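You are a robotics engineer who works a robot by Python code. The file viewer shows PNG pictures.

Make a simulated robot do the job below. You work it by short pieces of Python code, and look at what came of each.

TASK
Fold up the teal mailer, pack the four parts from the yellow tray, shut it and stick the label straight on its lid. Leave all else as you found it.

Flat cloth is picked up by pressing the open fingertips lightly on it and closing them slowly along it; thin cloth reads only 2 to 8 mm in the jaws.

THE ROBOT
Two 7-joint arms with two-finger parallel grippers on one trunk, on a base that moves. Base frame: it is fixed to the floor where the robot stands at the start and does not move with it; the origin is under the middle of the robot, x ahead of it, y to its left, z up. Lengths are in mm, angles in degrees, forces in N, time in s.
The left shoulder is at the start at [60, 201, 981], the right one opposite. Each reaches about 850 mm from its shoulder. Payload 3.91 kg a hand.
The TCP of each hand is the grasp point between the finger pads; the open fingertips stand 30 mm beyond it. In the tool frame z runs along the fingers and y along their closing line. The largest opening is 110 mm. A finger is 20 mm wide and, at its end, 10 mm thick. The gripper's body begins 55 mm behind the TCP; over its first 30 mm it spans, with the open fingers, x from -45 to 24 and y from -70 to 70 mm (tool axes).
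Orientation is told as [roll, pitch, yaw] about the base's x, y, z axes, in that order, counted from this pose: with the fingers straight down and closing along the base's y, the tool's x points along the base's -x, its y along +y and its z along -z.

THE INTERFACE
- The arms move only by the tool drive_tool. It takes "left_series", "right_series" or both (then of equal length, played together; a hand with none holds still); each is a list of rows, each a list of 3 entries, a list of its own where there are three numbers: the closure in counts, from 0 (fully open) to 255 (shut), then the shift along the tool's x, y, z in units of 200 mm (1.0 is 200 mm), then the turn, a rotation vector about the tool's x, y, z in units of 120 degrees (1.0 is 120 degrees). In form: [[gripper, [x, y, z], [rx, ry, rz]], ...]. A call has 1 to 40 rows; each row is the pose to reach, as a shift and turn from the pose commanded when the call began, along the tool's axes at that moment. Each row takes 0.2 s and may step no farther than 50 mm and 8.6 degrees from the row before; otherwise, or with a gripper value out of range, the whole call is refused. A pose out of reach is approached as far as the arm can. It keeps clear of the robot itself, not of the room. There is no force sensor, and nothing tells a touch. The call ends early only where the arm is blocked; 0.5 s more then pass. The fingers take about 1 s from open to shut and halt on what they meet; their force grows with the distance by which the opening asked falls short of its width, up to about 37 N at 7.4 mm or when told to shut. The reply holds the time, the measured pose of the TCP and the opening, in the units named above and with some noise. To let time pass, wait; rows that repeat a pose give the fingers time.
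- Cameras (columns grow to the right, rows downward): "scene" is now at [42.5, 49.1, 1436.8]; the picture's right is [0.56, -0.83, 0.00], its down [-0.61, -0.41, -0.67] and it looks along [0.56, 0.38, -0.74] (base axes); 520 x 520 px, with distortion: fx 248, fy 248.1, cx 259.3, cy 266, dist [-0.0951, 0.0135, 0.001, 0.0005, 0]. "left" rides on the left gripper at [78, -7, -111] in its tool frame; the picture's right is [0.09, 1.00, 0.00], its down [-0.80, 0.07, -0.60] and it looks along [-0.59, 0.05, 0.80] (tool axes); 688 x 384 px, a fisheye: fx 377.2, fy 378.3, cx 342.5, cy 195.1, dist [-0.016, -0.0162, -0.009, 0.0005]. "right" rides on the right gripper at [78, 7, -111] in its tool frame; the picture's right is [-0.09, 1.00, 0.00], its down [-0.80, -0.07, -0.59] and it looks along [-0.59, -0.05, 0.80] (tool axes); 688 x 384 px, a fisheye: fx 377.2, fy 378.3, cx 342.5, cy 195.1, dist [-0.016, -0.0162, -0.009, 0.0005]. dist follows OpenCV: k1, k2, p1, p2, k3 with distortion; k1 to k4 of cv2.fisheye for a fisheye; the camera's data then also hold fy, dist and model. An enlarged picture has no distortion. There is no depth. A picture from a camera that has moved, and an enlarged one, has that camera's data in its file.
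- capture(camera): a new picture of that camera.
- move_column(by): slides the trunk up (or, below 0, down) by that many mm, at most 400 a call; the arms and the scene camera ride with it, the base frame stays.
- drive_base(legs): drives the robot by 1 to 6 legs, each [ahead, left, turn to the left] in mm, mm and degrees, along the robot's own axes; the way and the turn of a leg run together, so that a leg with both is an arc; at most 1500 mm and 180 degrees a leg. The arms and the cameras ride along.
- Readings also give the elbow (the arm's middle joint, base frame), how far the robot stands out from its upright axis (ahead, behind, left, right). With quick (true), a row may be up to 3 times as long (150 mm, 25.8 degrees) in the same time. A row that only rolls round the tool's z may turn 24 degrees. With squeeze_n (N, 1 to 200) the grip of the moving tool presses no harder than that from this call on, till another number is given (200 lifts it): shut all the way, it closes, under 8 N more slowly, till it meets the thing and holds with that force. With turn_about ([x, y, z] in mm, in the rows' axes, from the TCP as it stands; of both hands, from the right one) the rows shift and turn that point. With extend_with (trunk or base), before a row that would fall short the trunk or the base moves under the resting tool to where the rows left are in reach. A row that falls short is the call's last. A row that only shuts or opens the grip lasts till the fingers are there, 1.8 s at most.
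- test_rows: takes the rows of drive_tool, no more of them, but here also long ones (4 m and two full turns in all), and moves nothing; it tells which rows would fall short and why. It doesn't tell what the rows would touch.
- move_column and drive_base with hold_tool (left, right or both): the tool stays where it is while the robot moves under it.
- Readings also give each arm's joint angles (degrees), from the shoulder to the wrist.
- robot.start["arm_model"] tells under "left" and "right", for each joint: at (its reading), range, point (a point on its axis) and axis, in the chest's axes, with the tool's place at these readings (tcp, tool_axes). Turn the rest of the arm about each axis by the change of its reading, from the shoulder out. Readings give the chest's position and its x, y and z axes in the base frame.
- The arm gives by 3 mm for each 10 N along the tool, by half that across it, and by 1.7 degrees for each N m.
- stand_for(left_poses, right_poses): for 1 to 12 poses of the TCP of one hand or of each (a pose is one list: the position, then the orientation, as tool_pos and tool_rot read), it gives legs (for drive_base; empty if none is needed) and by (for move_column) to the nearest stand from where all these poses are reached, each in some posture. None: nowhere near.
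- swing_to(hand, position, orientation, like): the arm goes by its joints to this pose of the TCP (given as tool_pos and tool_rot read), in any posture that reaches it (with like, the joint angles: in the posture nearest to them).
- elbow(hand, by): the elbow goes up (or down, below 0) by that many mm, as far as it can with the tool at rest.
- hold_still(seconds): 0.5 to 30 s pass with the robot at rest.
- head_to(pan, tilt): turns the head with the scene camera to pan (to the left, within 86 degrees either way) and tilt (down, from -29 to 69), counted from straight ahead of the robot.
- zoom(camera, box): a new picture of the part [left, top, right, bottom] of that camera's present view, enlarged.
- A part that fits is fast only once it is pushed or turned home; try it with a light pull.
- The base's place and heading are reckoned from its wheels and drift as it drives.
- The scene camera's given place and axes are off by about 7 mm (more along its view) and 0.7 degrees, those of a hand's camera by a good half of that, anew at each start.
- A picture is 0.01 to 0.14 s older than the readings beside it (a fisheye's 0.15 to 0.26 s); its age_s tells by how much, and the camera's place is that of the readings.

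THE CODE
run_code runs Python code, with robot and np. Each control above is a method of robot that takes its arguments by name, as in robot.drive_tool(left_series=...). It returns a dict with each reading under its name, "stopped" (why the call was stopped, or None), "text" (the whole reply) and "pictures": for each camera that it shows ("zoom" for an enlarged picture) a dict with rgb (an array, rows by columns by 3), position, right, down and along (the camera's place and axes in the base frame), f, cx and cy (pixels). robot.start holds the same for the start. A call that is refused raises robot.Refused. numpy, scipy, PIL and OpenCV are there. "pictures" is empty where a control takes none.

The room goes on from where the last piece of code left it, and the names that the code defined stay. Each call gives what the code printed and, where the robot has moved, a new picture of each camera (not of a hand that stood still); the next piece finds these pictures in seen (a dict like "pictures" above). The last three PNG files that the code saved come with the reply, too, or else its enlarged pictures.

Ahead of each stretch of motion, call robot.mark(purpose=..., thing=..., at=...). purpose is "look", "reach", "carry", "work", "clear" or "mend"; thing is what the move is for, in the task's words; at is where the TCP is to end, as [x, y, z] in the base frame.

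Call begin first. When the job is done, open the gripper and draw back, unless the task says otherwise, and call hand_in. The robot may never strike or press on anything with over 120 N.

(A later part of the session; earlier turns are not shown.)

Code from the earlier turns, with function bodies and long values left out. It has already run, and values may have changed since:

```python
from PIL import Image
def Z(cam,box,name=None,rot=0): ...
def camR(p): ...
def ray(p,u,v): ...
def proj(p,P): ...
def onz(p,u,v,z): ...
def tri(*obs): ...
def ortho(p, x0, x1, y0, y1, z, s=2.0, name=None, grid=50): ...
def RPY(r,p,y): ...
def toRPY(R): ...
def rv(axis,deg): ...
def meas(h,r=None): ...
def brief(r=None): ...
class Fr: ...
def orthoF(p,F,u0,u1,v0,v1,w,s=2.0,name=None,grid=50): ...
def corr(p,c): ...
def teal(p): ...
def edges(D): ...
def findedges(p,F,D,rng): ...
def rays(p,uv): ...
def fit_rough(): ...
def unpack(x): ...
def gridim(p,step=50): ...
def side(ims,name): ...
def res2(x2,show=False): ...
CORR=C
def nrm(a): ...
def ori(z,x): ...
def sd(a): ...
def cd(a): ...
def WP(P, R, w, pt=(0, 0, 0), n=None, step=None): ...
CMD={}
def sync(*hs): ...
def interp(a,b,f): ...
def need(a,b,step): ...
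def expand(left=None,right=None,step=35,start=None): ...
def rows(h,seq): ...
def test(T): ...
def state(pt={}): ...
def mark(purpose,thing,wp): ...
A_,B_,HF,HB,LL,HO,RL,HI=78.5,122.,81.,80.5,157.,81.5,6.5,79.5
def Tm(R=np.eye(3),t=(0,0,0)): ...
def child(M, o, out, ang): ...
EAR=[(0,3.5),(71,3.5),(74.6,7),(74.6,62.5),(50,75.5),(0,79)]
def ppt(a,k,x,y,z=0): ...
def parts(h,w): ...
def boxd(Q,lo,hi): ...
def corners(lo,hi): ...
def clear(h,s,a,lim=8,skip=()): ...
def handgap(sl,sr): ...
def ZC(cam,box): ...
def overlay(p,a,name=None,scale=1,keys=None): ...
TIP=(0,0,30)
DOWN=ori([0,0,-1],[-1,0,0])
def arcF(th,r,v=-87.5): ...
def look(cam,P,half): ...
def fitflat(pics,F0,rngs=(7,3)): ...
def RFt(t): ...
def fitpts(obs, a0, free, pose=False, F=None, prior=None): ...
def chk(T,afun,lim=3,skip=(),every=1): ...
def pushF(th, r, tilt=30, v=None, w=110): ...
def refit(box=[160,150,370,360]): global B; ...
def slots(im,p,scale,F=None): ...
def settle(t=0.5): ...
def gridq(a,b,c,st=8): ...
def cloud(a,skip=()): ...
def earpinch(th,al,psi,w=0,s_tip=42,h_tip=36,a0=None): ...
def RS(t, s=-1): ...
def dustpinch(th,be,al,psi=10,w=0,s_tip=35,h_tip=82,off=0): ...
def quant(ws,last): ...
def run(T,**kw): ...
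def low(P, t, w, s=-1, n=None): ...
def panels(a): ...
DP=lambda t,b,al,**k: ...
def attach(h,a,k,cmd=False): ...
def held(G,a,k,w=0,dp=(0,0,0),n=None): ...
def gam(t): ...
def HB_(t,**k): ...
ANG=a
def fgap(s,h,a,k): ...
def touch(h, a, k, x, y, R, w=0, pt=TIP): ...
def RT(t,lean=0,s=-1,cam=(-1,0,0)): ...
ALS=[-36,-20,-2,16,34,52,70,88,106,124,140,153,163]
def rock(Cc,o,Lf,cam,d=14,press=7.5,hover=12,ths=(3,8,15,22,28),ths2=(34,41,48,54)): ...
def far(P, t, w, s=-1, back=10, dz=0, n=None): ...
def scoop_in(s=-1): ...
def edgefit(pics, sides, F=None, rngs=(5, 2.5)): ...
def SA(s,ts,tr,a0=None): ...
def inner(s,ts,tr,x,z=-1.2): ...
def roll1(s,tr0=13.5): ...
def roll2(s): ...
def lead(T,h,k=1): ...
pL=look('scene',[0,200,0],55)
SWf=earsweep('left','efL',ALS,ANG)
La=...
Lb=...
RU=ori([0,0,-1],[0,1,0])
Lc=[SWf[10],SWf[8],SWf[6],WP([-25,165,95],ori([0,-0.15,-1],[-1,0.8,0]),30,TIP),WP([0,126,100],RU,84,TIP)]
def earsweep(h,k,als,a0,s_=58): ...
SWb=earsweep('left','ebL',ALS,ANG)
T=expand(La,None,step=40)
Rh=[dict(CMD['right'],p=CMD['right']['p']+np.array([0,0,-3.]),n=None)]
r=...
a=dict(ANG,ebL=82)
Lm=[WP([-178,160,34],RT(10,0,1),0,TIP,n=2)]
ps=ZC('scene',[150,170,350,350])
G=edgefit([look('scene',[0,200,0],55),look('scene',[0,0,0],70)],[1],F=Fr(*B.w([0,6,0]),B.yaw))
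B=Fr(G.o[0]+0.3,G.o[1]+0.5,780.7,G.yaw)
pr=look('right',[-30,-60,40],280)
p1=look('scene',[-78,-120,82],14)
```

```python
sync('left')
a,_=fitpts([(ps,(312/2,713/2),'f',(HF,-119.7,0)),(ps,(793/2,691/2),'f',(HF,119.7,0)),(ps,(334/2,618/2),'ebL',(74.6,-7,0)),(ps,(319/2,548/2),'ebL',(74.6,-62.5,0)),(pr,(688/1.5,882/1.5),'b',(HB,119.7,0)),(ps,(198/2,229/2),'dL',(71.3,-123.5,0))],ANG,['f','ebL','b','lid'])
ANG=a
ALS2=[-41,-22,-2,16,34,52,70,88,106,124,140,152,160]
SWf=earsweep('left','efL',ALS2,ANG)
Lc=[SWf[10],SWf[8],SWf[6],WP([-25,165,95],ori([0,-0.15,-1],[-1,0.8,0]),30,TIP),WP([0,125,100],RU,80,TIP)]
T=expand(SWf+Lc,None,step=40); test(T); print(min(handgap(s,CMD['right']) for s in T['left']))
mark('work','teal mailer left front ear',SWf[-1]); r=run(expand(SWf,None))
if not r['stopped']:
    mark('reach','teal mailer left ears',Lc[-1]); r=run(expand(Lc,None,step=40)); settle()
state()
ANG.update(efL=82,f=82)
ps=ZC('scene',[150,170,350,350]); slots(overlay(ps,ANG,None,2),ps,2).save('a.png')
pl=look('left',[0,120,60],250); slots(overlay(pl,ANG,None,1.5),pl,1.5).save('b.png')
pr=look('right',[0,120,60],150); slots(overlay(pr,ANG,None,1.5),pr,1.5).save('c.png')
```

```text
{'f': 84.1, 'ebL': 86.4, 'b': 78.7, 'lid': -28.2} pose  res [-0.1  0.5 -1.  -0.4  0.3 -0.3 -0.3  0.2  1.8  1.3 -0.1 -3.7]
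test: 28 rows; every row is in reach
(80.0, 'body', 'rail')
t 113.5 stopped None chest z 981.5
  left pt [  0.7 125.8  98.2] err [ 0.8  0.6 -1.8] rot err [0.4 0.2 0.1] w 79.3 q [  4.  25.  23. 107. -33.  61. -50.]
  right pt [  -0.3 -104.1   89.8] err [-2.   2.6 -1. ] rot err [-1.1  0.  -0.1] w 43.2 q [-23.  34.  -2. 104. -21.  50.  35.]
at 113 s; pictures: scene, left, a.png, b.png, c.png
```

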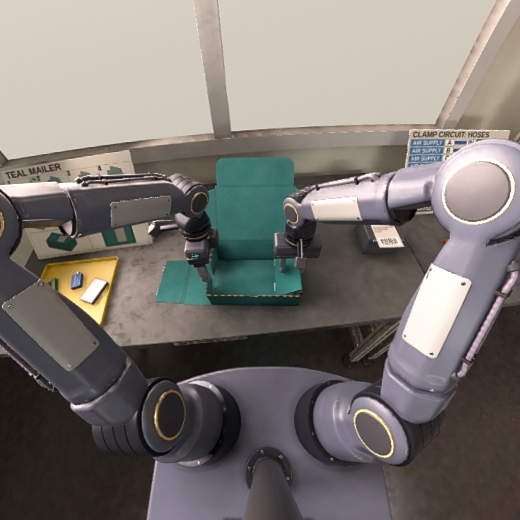

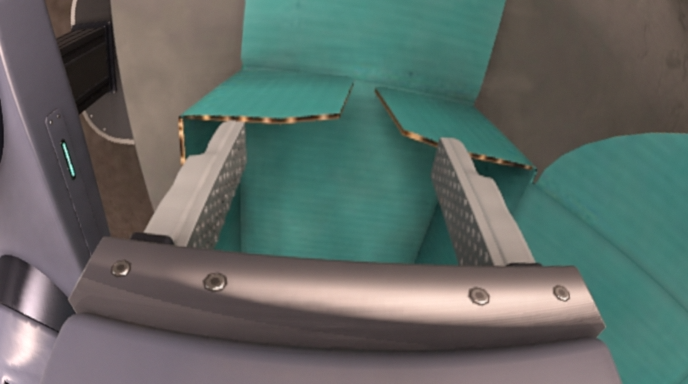

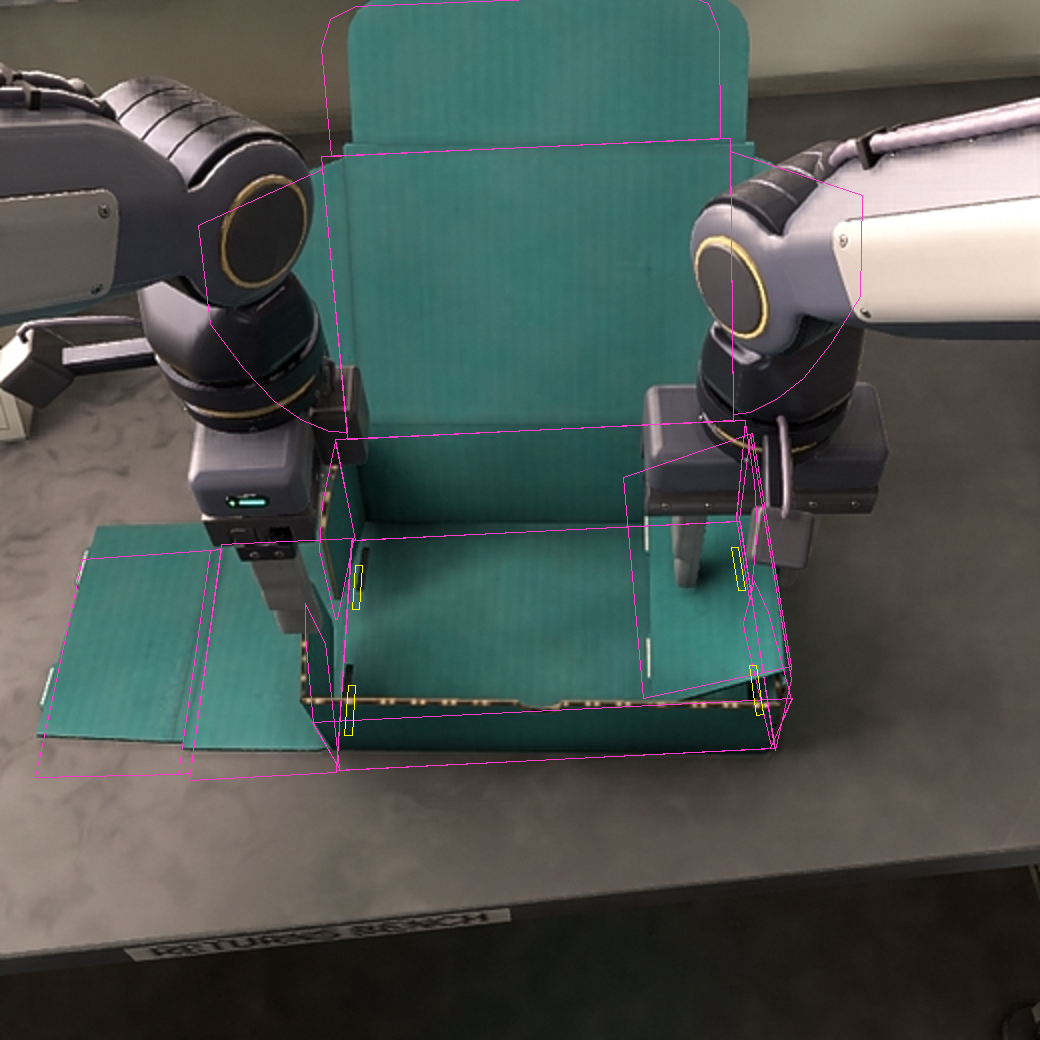

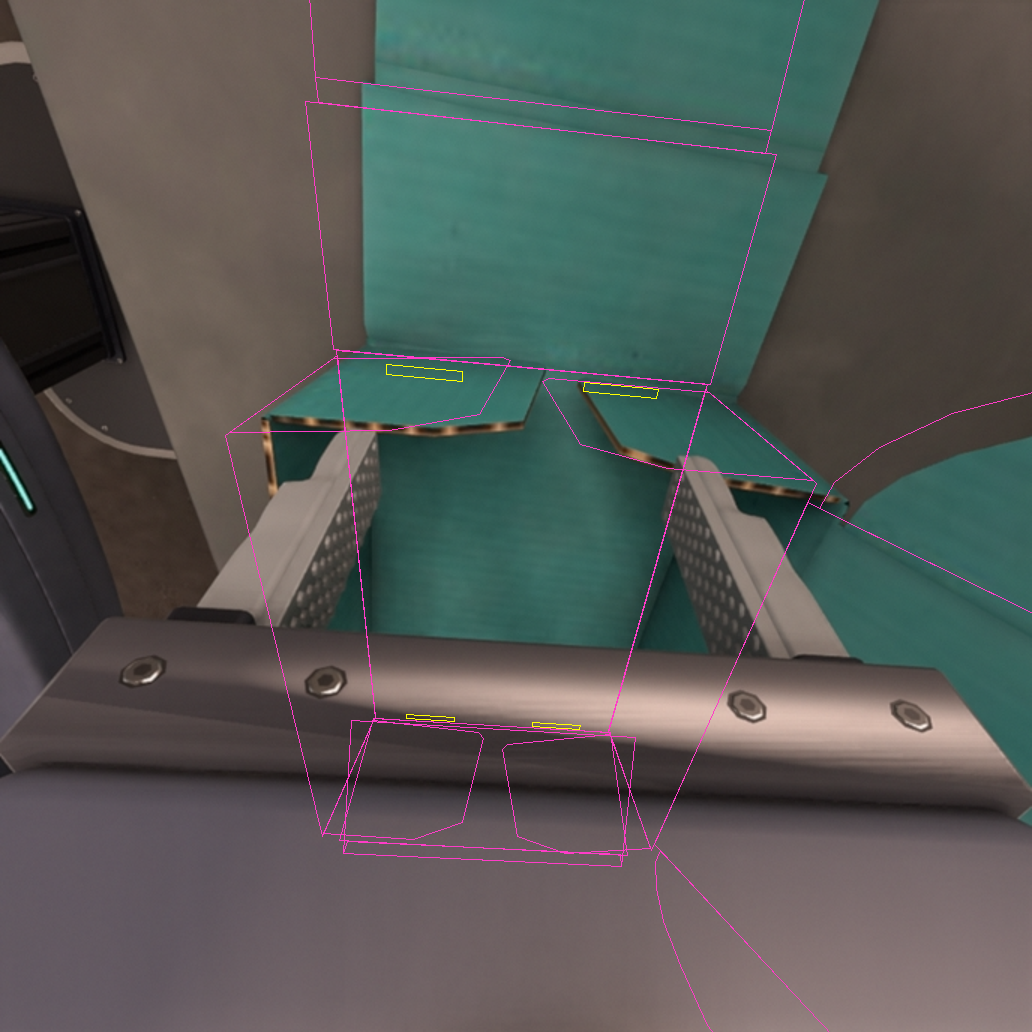

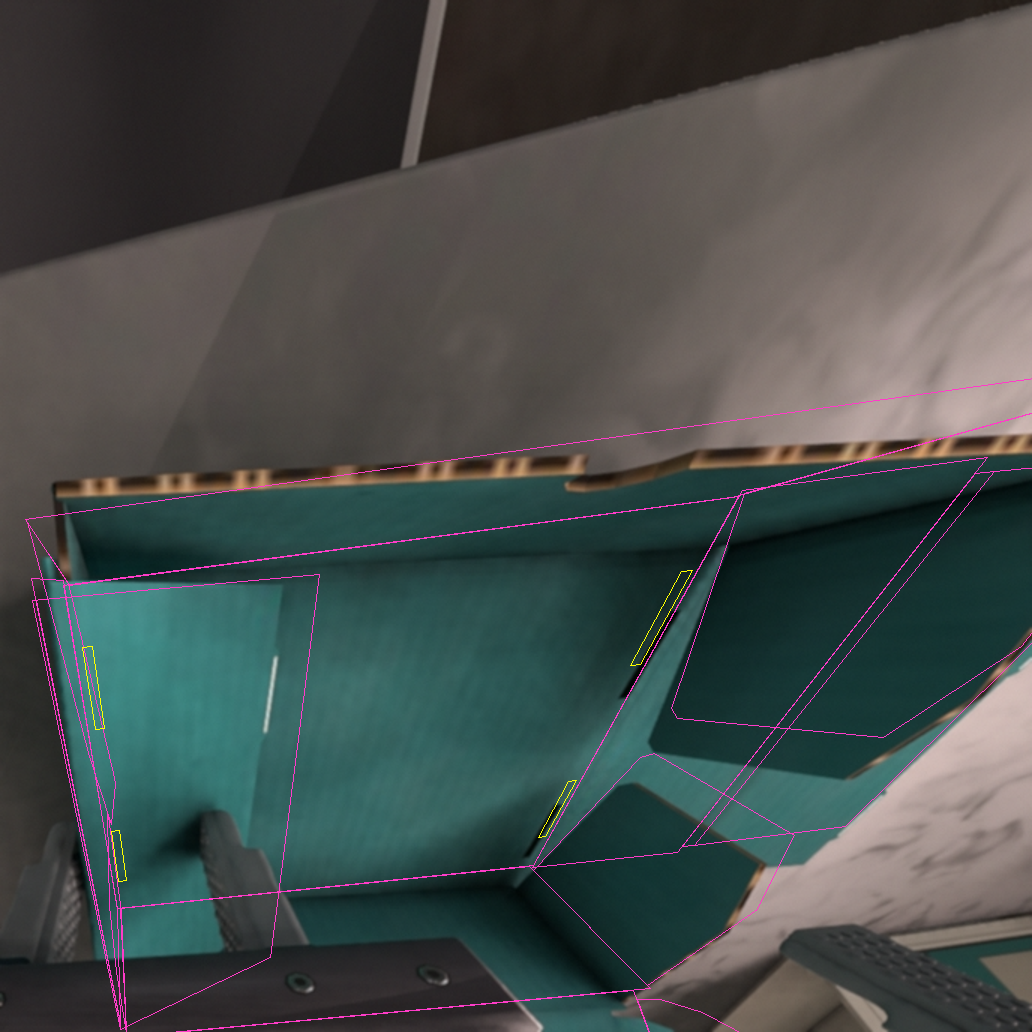

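```python
a,G=fitpts([(ps,(37/2,736/2),'iL',(HI,73.3,1.2)),(ps,(98/2,527/2),'iL',(HI,-73.3,1.2)),(ps,(182/2,748/2),'oL',(HO,80,1.2)),(ps,(303/2,700/2),'f',(HF,-119.7,0)),(ps,(782/2,704/2),'f',(HF,119.7,0))],ANG,['f'],pose=True)
G=edgefit([look('scene',[0,200,0],55),look('scene',[0,0,0],70)],[1],F=G); B=Fr(G.o[0]+0.3,G.o[1]+0.5,780.7,G.yaw)
a,_=fitpts([(pl,(266/1.5,419/1.5),'f',(HF,-119.7,0)),(pl,(524/1.5,426/1.5),'efL',(74.6,62.5,0)),(pl,(622/1.5,451/1.5),'ebL',(74.6,-62.5,0)),(pl,(848/1.5,503/1.5),'b',(HB,119.7,0)),
  (ps,(303/2,700/2),'f',(HF,-119.7,0)),(ps,(782/2,704/2),'f',(HF,119.7,0)),(pr,(846/1.5,778/1.5),'efL',(74.6,62.5,0)),(pr,(764/1.5,868/1.5),'ebL',(74.6,-62.5,0)),(pr,(618/1.5,1003/1.5),'b',(HB,119.7,0)),(ps,(344/2,145/2),'lid',(LL,112.5,0)),(ps,(753/2,143/2),'lid',(LL,-112.5,0)),
  (pr,(282/1.5,587/1.5),'iR',(HI,-73.3,-1.2)),(pr,(47/1.5,558/1.5),'oR',(HO,-80,0))],a,['f','efL','ebL','b','lid','oR','iR'])
ANG=a; state()
for k,sy in(('efL',1),('ebL',-1)): print(k,ppt(ANG,k,44,sy*76),ppt(dict(ANG,f=91,b=91),k,44,sy*76))
slots(overlay(pl,ANG,None,1.5),pl,1.5).save('b.png'); slots(overlay(pr,ANG,None,1.5),pr,1.5).save('c.png')
p1=look('scene',[-78,-120,82],14); Image.fromarray(p1['rgb']).resize((1040,1040),Image.BICUBIC).save('a.png')
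```

```text
{'f': 81.6} pose [ 5.  -0.5 -3.8] res [-0.3  0.1 -0.2 -0.3  1.6  0.3  0.1 -0.1 -0.5  0.2]
fit [525.2 474.1   3.2] 52 [(42, 116.3), (42, 116.3)] 0.12
{'f': 80.4, 'efL': 84.4, 'ebL': 84.7, 'b': 79.6, 'lid': -29.2, 'oR': 89.4, 'iR': 126.3} pose  res [-0.6  0.1 -0.5 -0.1  0.9 -2.5  0.5 -0.6 -0.8  0.1 -1.6 -0.3  0.1  2.4 -0.9 -0.6  1.7  4.2  0.  -2.9 -0.9 -2.7  0.   1.8  0.1  4. ]
t 113.5 stopped None chest z 981.5
  left pt [-14.3 124.6  98.2] err [ 0.7  0.6 -1.8] rot err [0.4 0.2 0.1] w 79.3 q [  4.  25.  23. 107. -33.  61. -50.]
  right pt [  -0.7 -104.9   89.8] err [-2.2  2.4 -1. ] rot err [-1.1 -0.  -0.1] w 43.2 q [-23.  34.  -2. 104. -21.  50.  35.]
efL [-48.  124.   83.6] [-33.4 124.   76.6]
ebL [ 49.2 123.8  84.1] [ 33.4 123.8  76.6]
at 113 s; pictures: b.png, c.png, a.png
```

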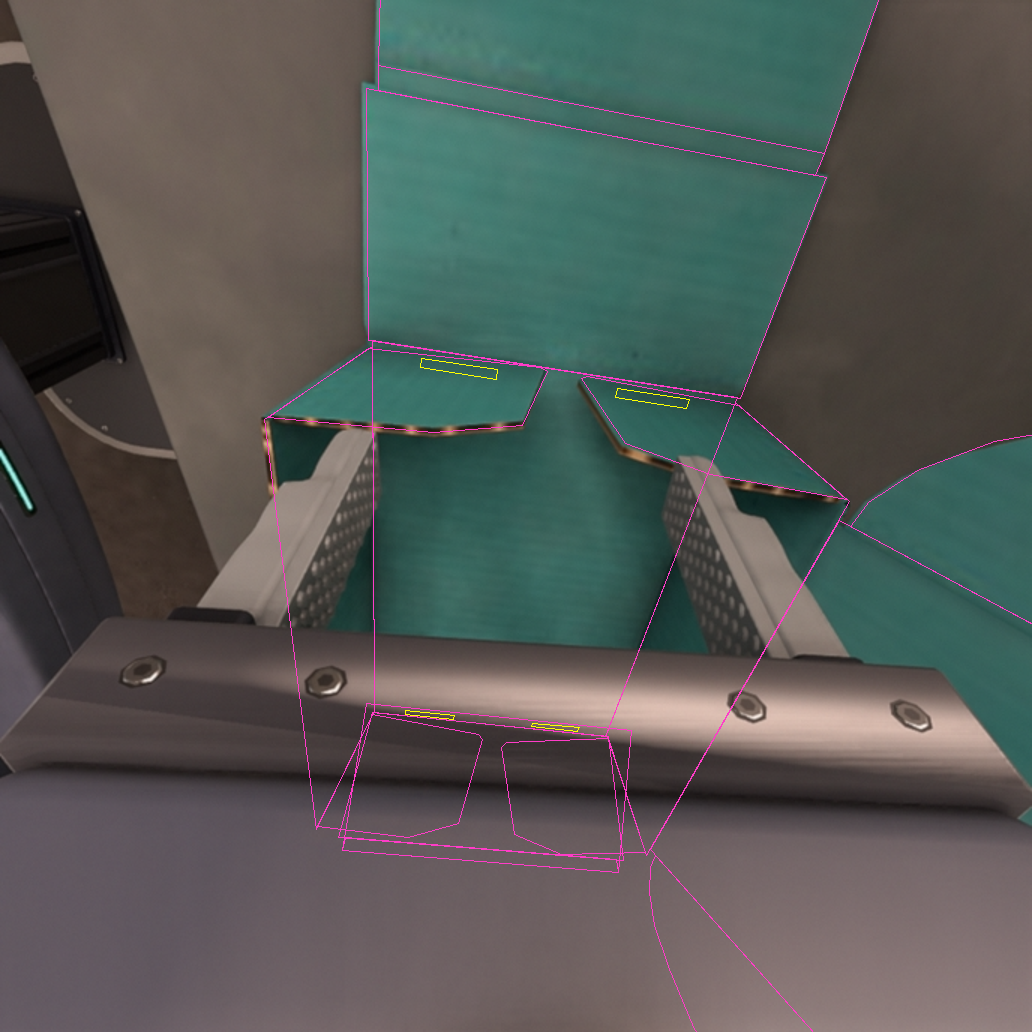

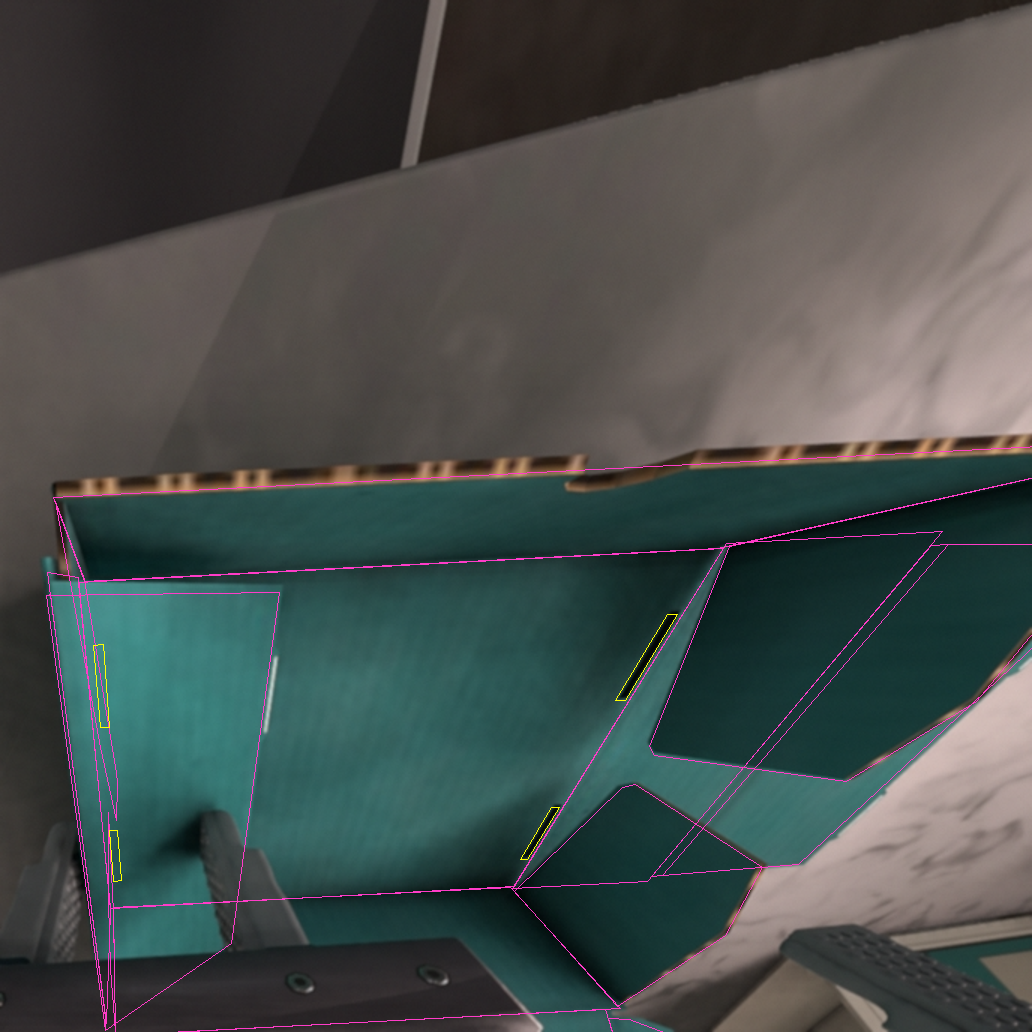

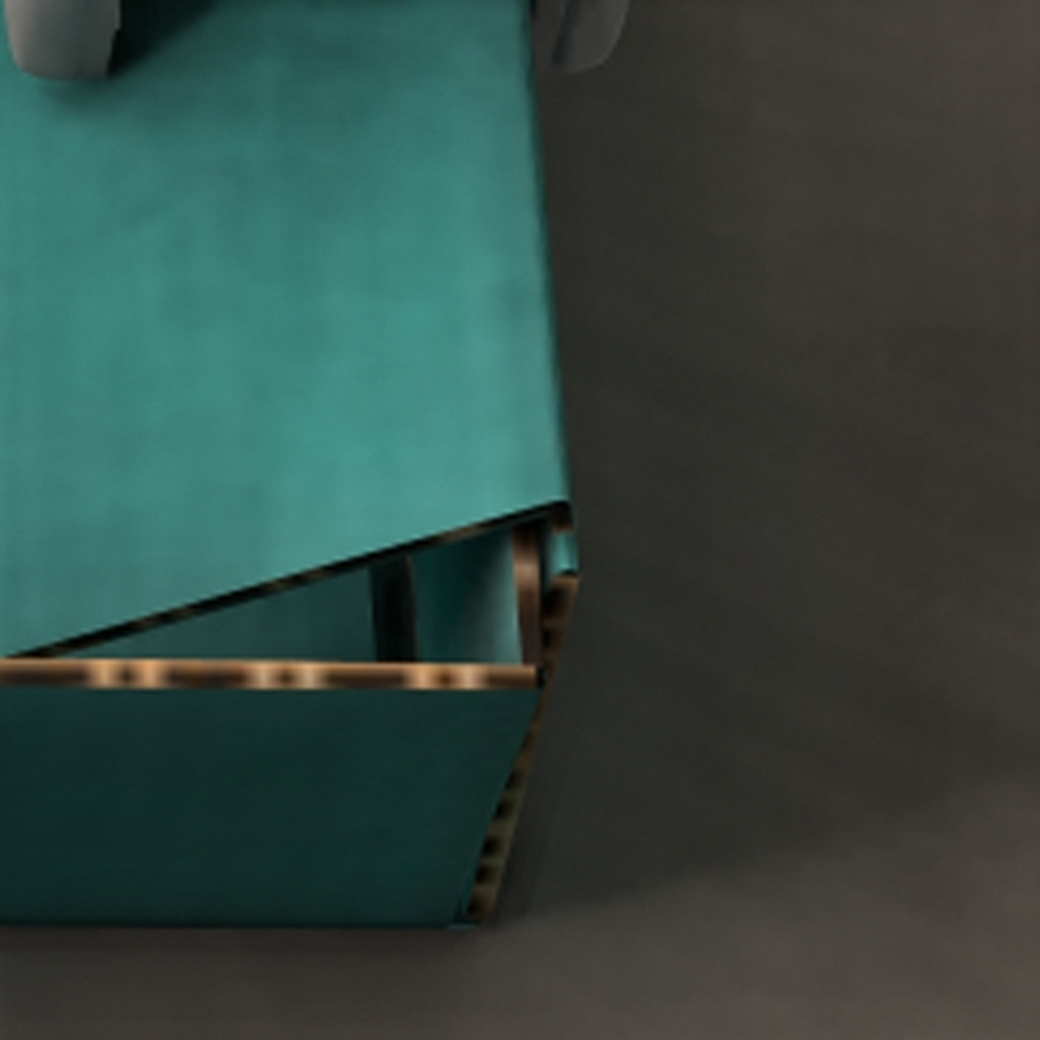

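```python
sync('left','right')
L=[WP([0.5,124,90],RU,87,TIP),WP([0.5,124,84],RU,87,TIP),WP([0.3,124,80],RU,72,TIP,n=2),WP([0,124,73.5],RU,57,TIP,n=3)]
Re=far([0,-67,70],2,59,-1,back=0,n=2)
T=expand(L,[None,Re,None,None]); test(T)
mark('mend','teal mailer left ears',L[-1])
run(T); settle(); state()
a=dict(ANG,f=91,b=91,rR=15,iR=93,efR=90,ebR=90)
pl=look('left',[0,120,60],250); slots(overlay(pl,a,None,1.5),pl,1.5).save('b.png')
ps=ZC('scene',[170,200,330,340]); slots(overlay(ps,a,None,2),ps,2).save('c.png')
p1=look('scene',[-78,-120,82],14); Image.fromarray(p1['rgb']).resize((1040,1040),Image.BICUBIC).save('a.png')
```

```text
test: 8 rows; every row is in reach
t 116.1 stopped None chest z 982.3
  left pt [  0.3 121.7  79.7] err [ 0.2 -2.1  6.2] rot err [-0.3 -0.2 -0.2] w 56.2 q [  4.  28.  22. 105. -35.  59. -54.]
  right pt [ -0.5 -66.4  70.4] err [-0.4  0.6  0.4] rot err [ 0.  -0.1  0.2] w 59.0 q [-24.  34.  -2. 103. -20.  52.  37.]
at 116 s; pictures: scene, right, left, b.png, c.png, a.png
```

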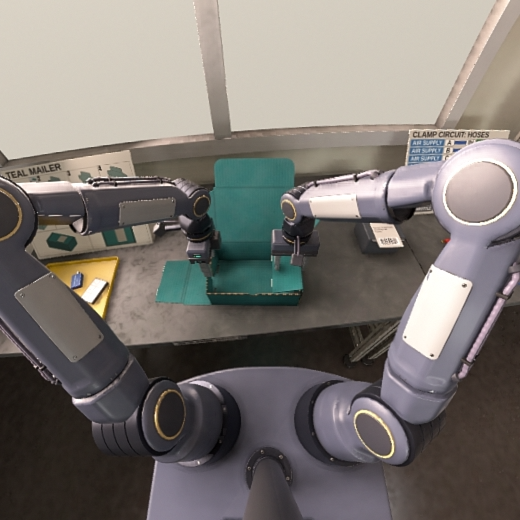

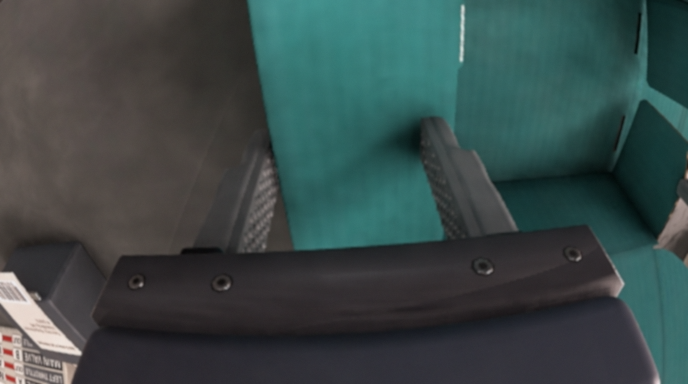

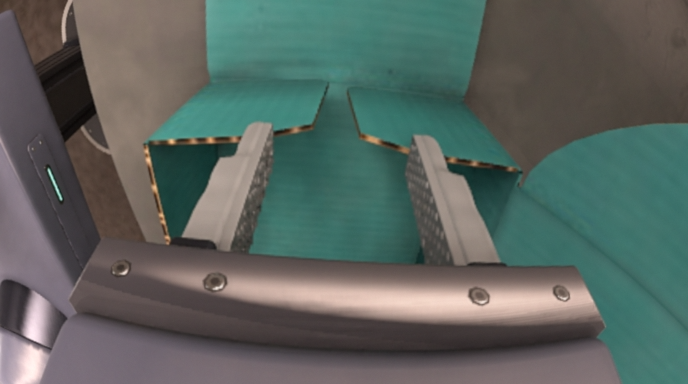

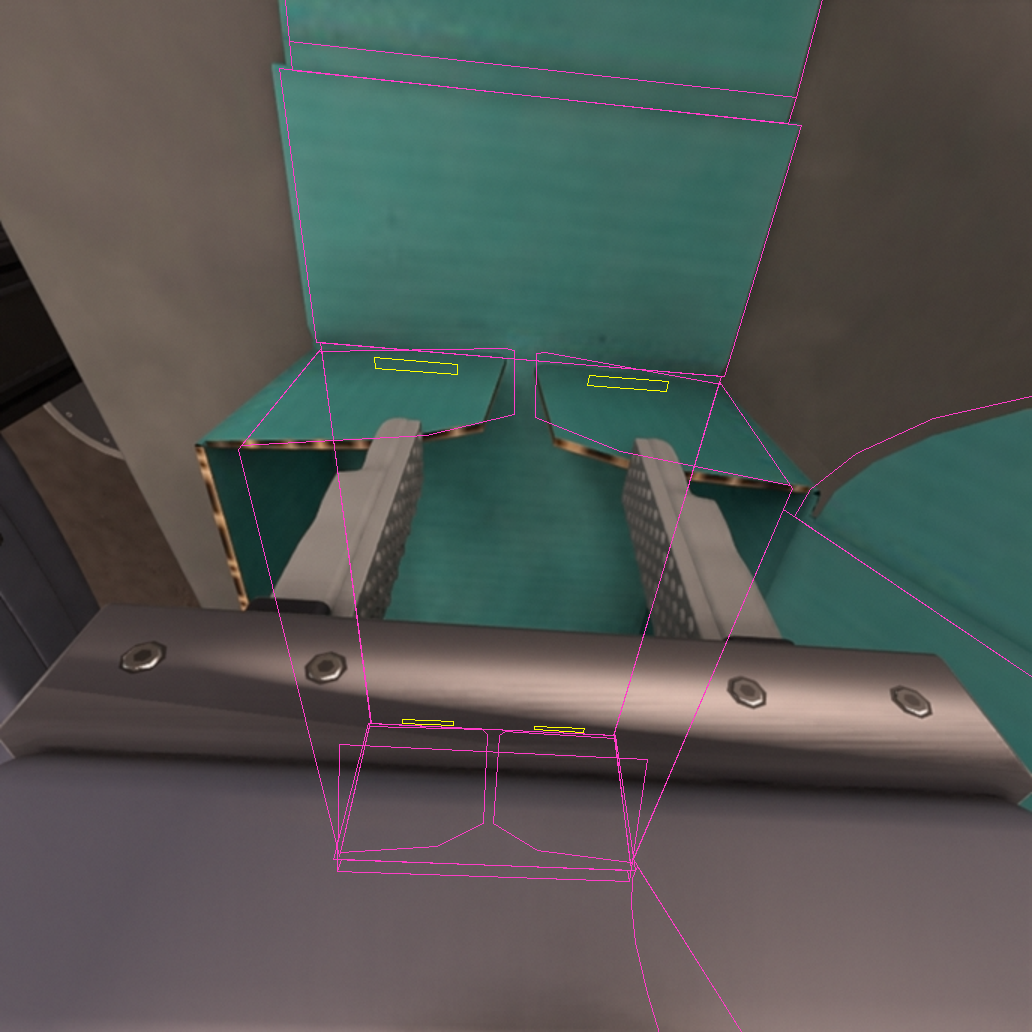

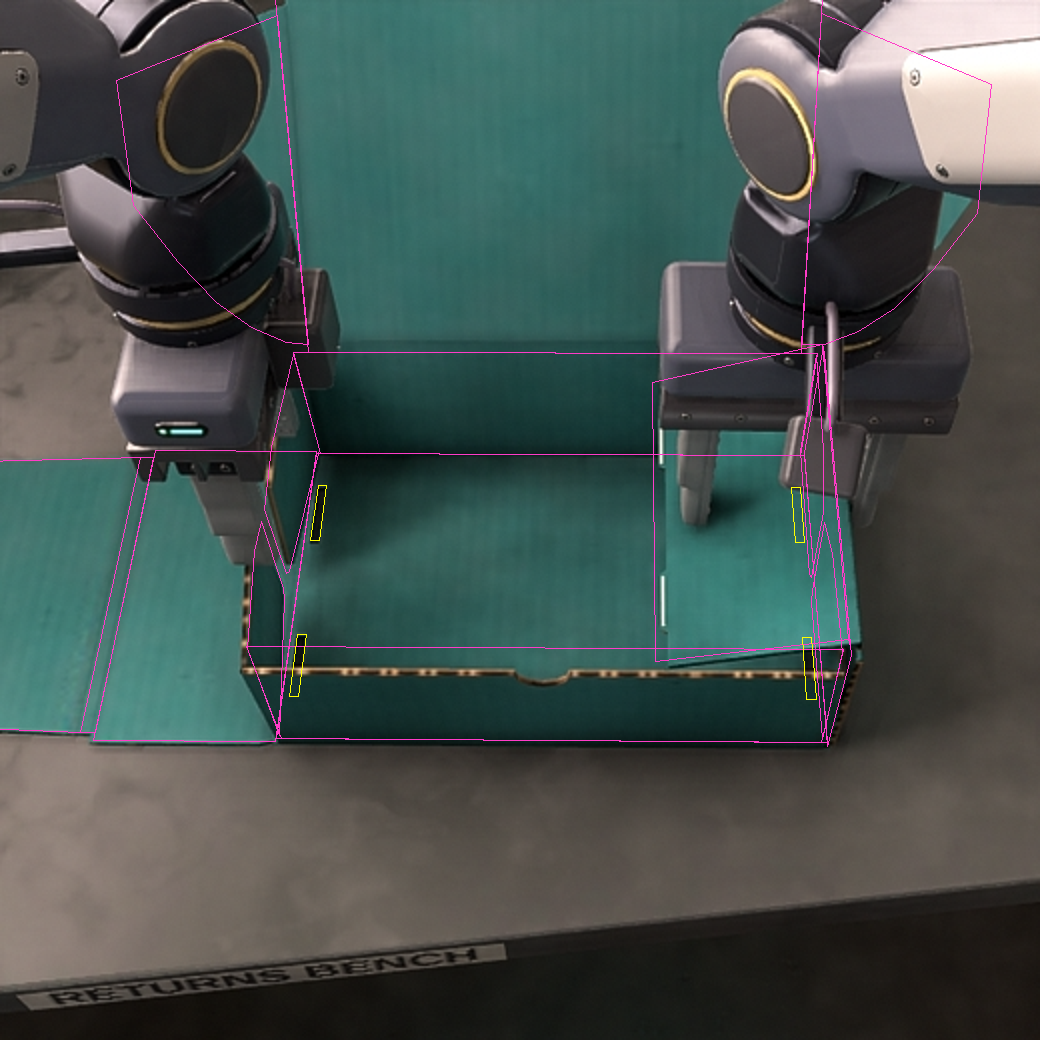

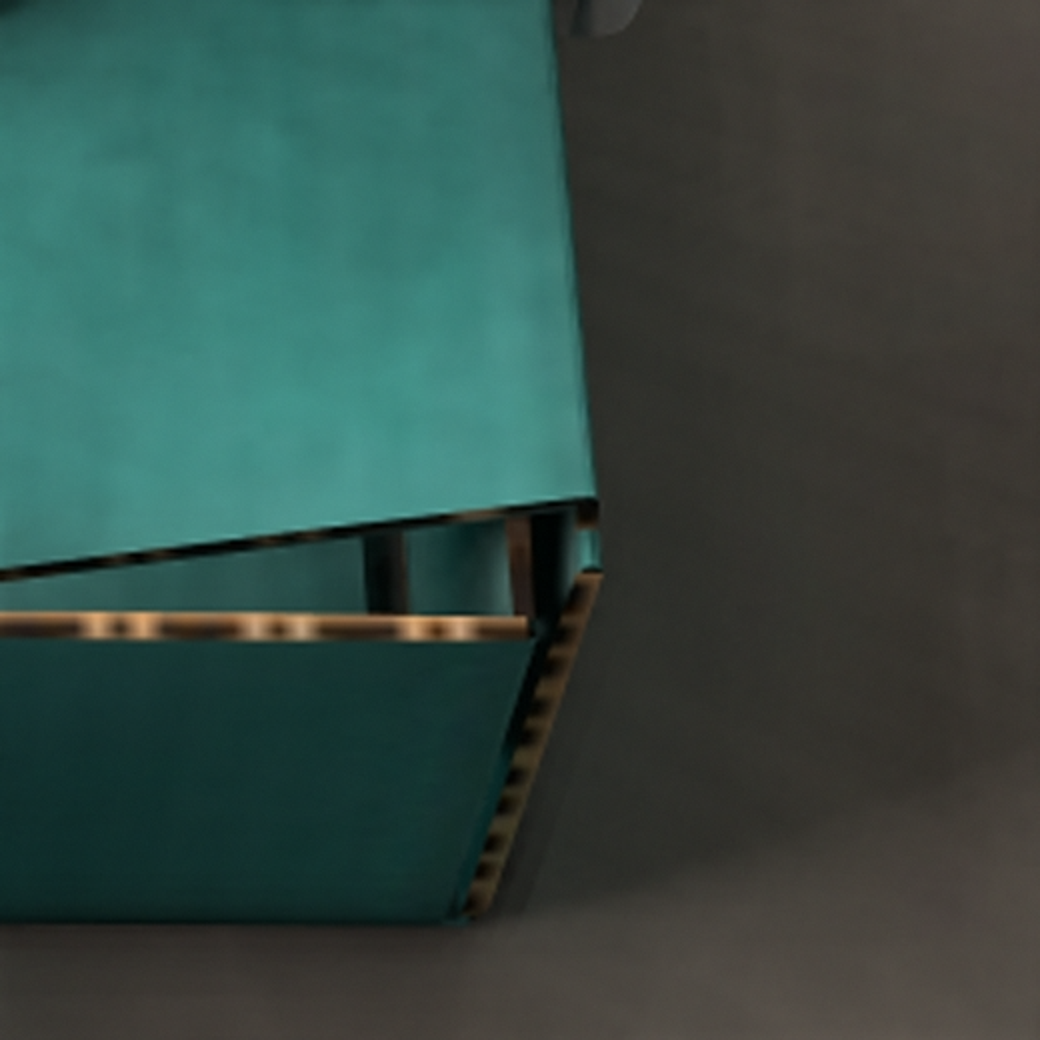

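```python
print(state())
print(ANG)
print(B.__dict__)
```

```text
t 116.1 stopped None chest z 982.3
  left pt [  0.3 121.7  79.7] err [ 0.2 -2.1  6.2] rot err [-0.3 -0.2 -0.2] w 56.2 q [  4.  28.  22. 105. -35.  59. -54.]
  right pt [ -0.5 -66.4  70.4] err [-0.4  0.6  0.4] rot err [ 0.  -0.1  0.2] w 59.0 q [-24.  34.  -2. 103. -20.  52.  37.]
None
{'f': np.float64(80.40029716530402), 'efL': np.float64(84.36390378352635), 'efR': 96, 'b': np.float64(79.57261177201205), 'lid': np.float64(-29.231918619300433), 'dR': np.float64(9.961313496153227), 'ebL': np.float64(84.69891633867233), 'ebR': 92, 'oR': np.float64(89.44107828381534), 'rR': 0, 'iR': np.float64(126.27096709386772)}
{'o': array([525.5, 474.6, 780.7]), 'yaw': np.float64(3.2365517369289902), 'R': array([[ 1. , -0.1,  0. ],
       [ 0.1,  1. ,  0. ],
       [ 0. ,  0. ,  1. ]])}
at 116 s; pictures: none, as the robot has not moved
```

```python
pS=corr(robot.capture(camera='scene')['pictures']['scene'],CORR['scene'])
pR=corr(robot.capture(camera='right')['pictures']['right'],CORR['right'])
pL=corr(robot.capture(camera='left')['pictures']['left'],CORR['left'])
z=look('scene',[0,-20,40],230)
Image.fromarray(z['rgb']).resize((1040,1040),Image.BICUBIC).save('s.png')
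Image.fromarray(pR['rgb']).resize((1376,768),Image.BICUBIC).save('r.png')
Image.fromarray(pL['rgb']).resize((1376,768),Image.BICUBIC).save('l.png')
```

```text
at 116 s; pictures: s.png, r.png, l.png
```

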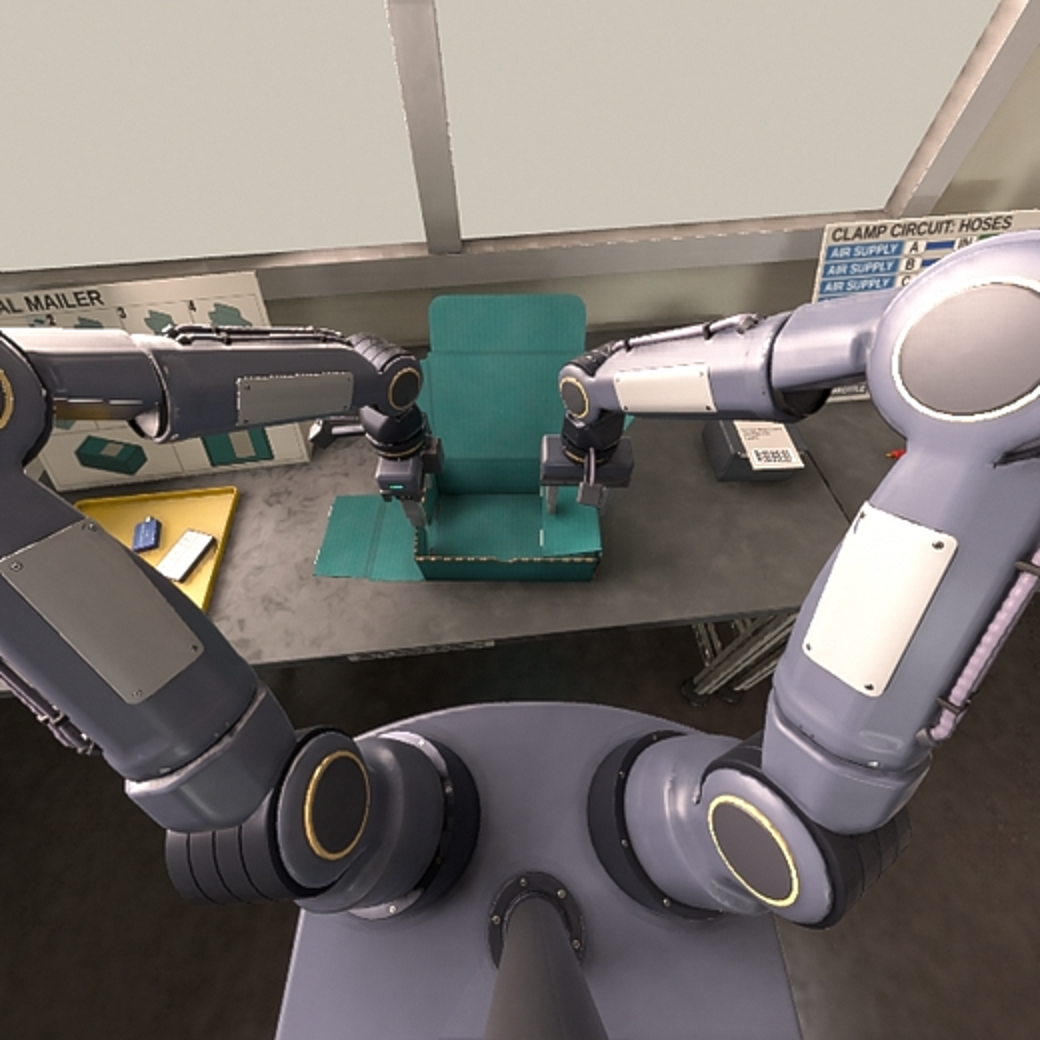

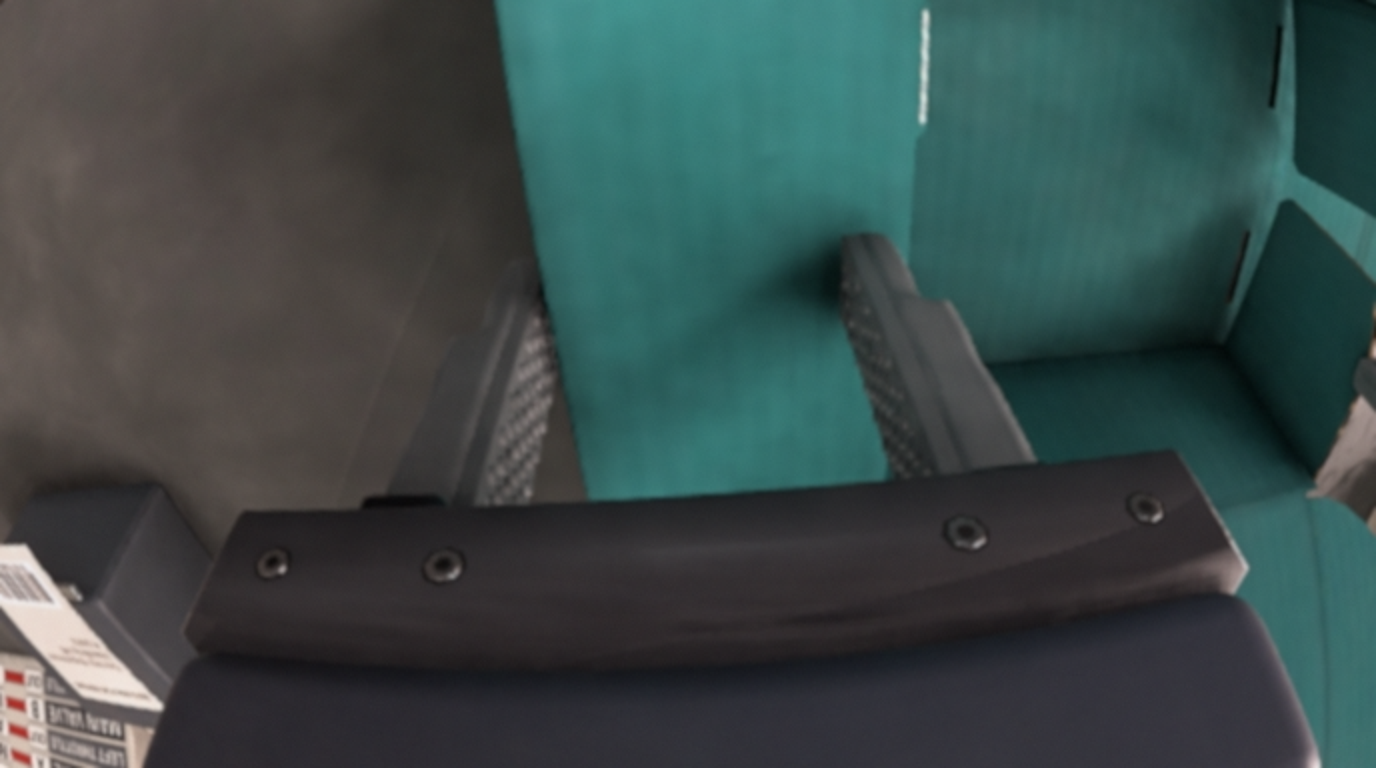

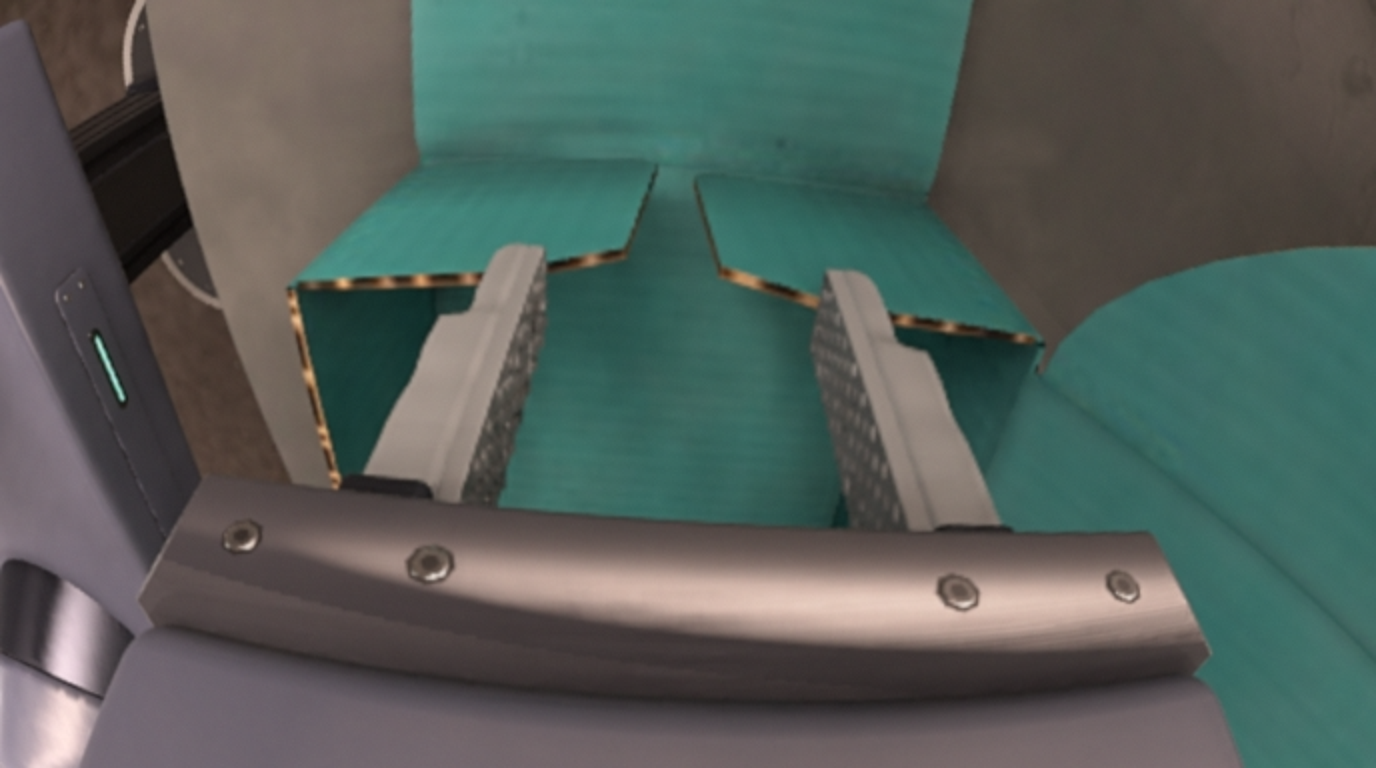

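```python
z1=look('scene',[0,0,50],65); z2=look('scene',[-40,-95,60],28)
print(z1['rgb'].shape)
a=dict(ANG,f=85,b=85,oR=86,rR=0,iR=109)
Image.fromarray(z1['rgb']).resize((1040,1040),Image.BICUBIC).save('s.png')
Image.fromarray(z2['rgb']).resize((1040,1040),Image.BICUBIC).save('s2.png')
overlay(z1,a,'s3.png',2)
print(EAR, A_,B_,HO,RL,HI)
```

```text
(520, 520, 3)
[(0, 3.5), (71, 3.5), (74.6, 7), (74.6, 62.5), (50, 75.5), (0, 79)] 78.5 122.0 81.5 6.5 79.5
at 116 s; pictures: s.png, s2.png, s3.png
```

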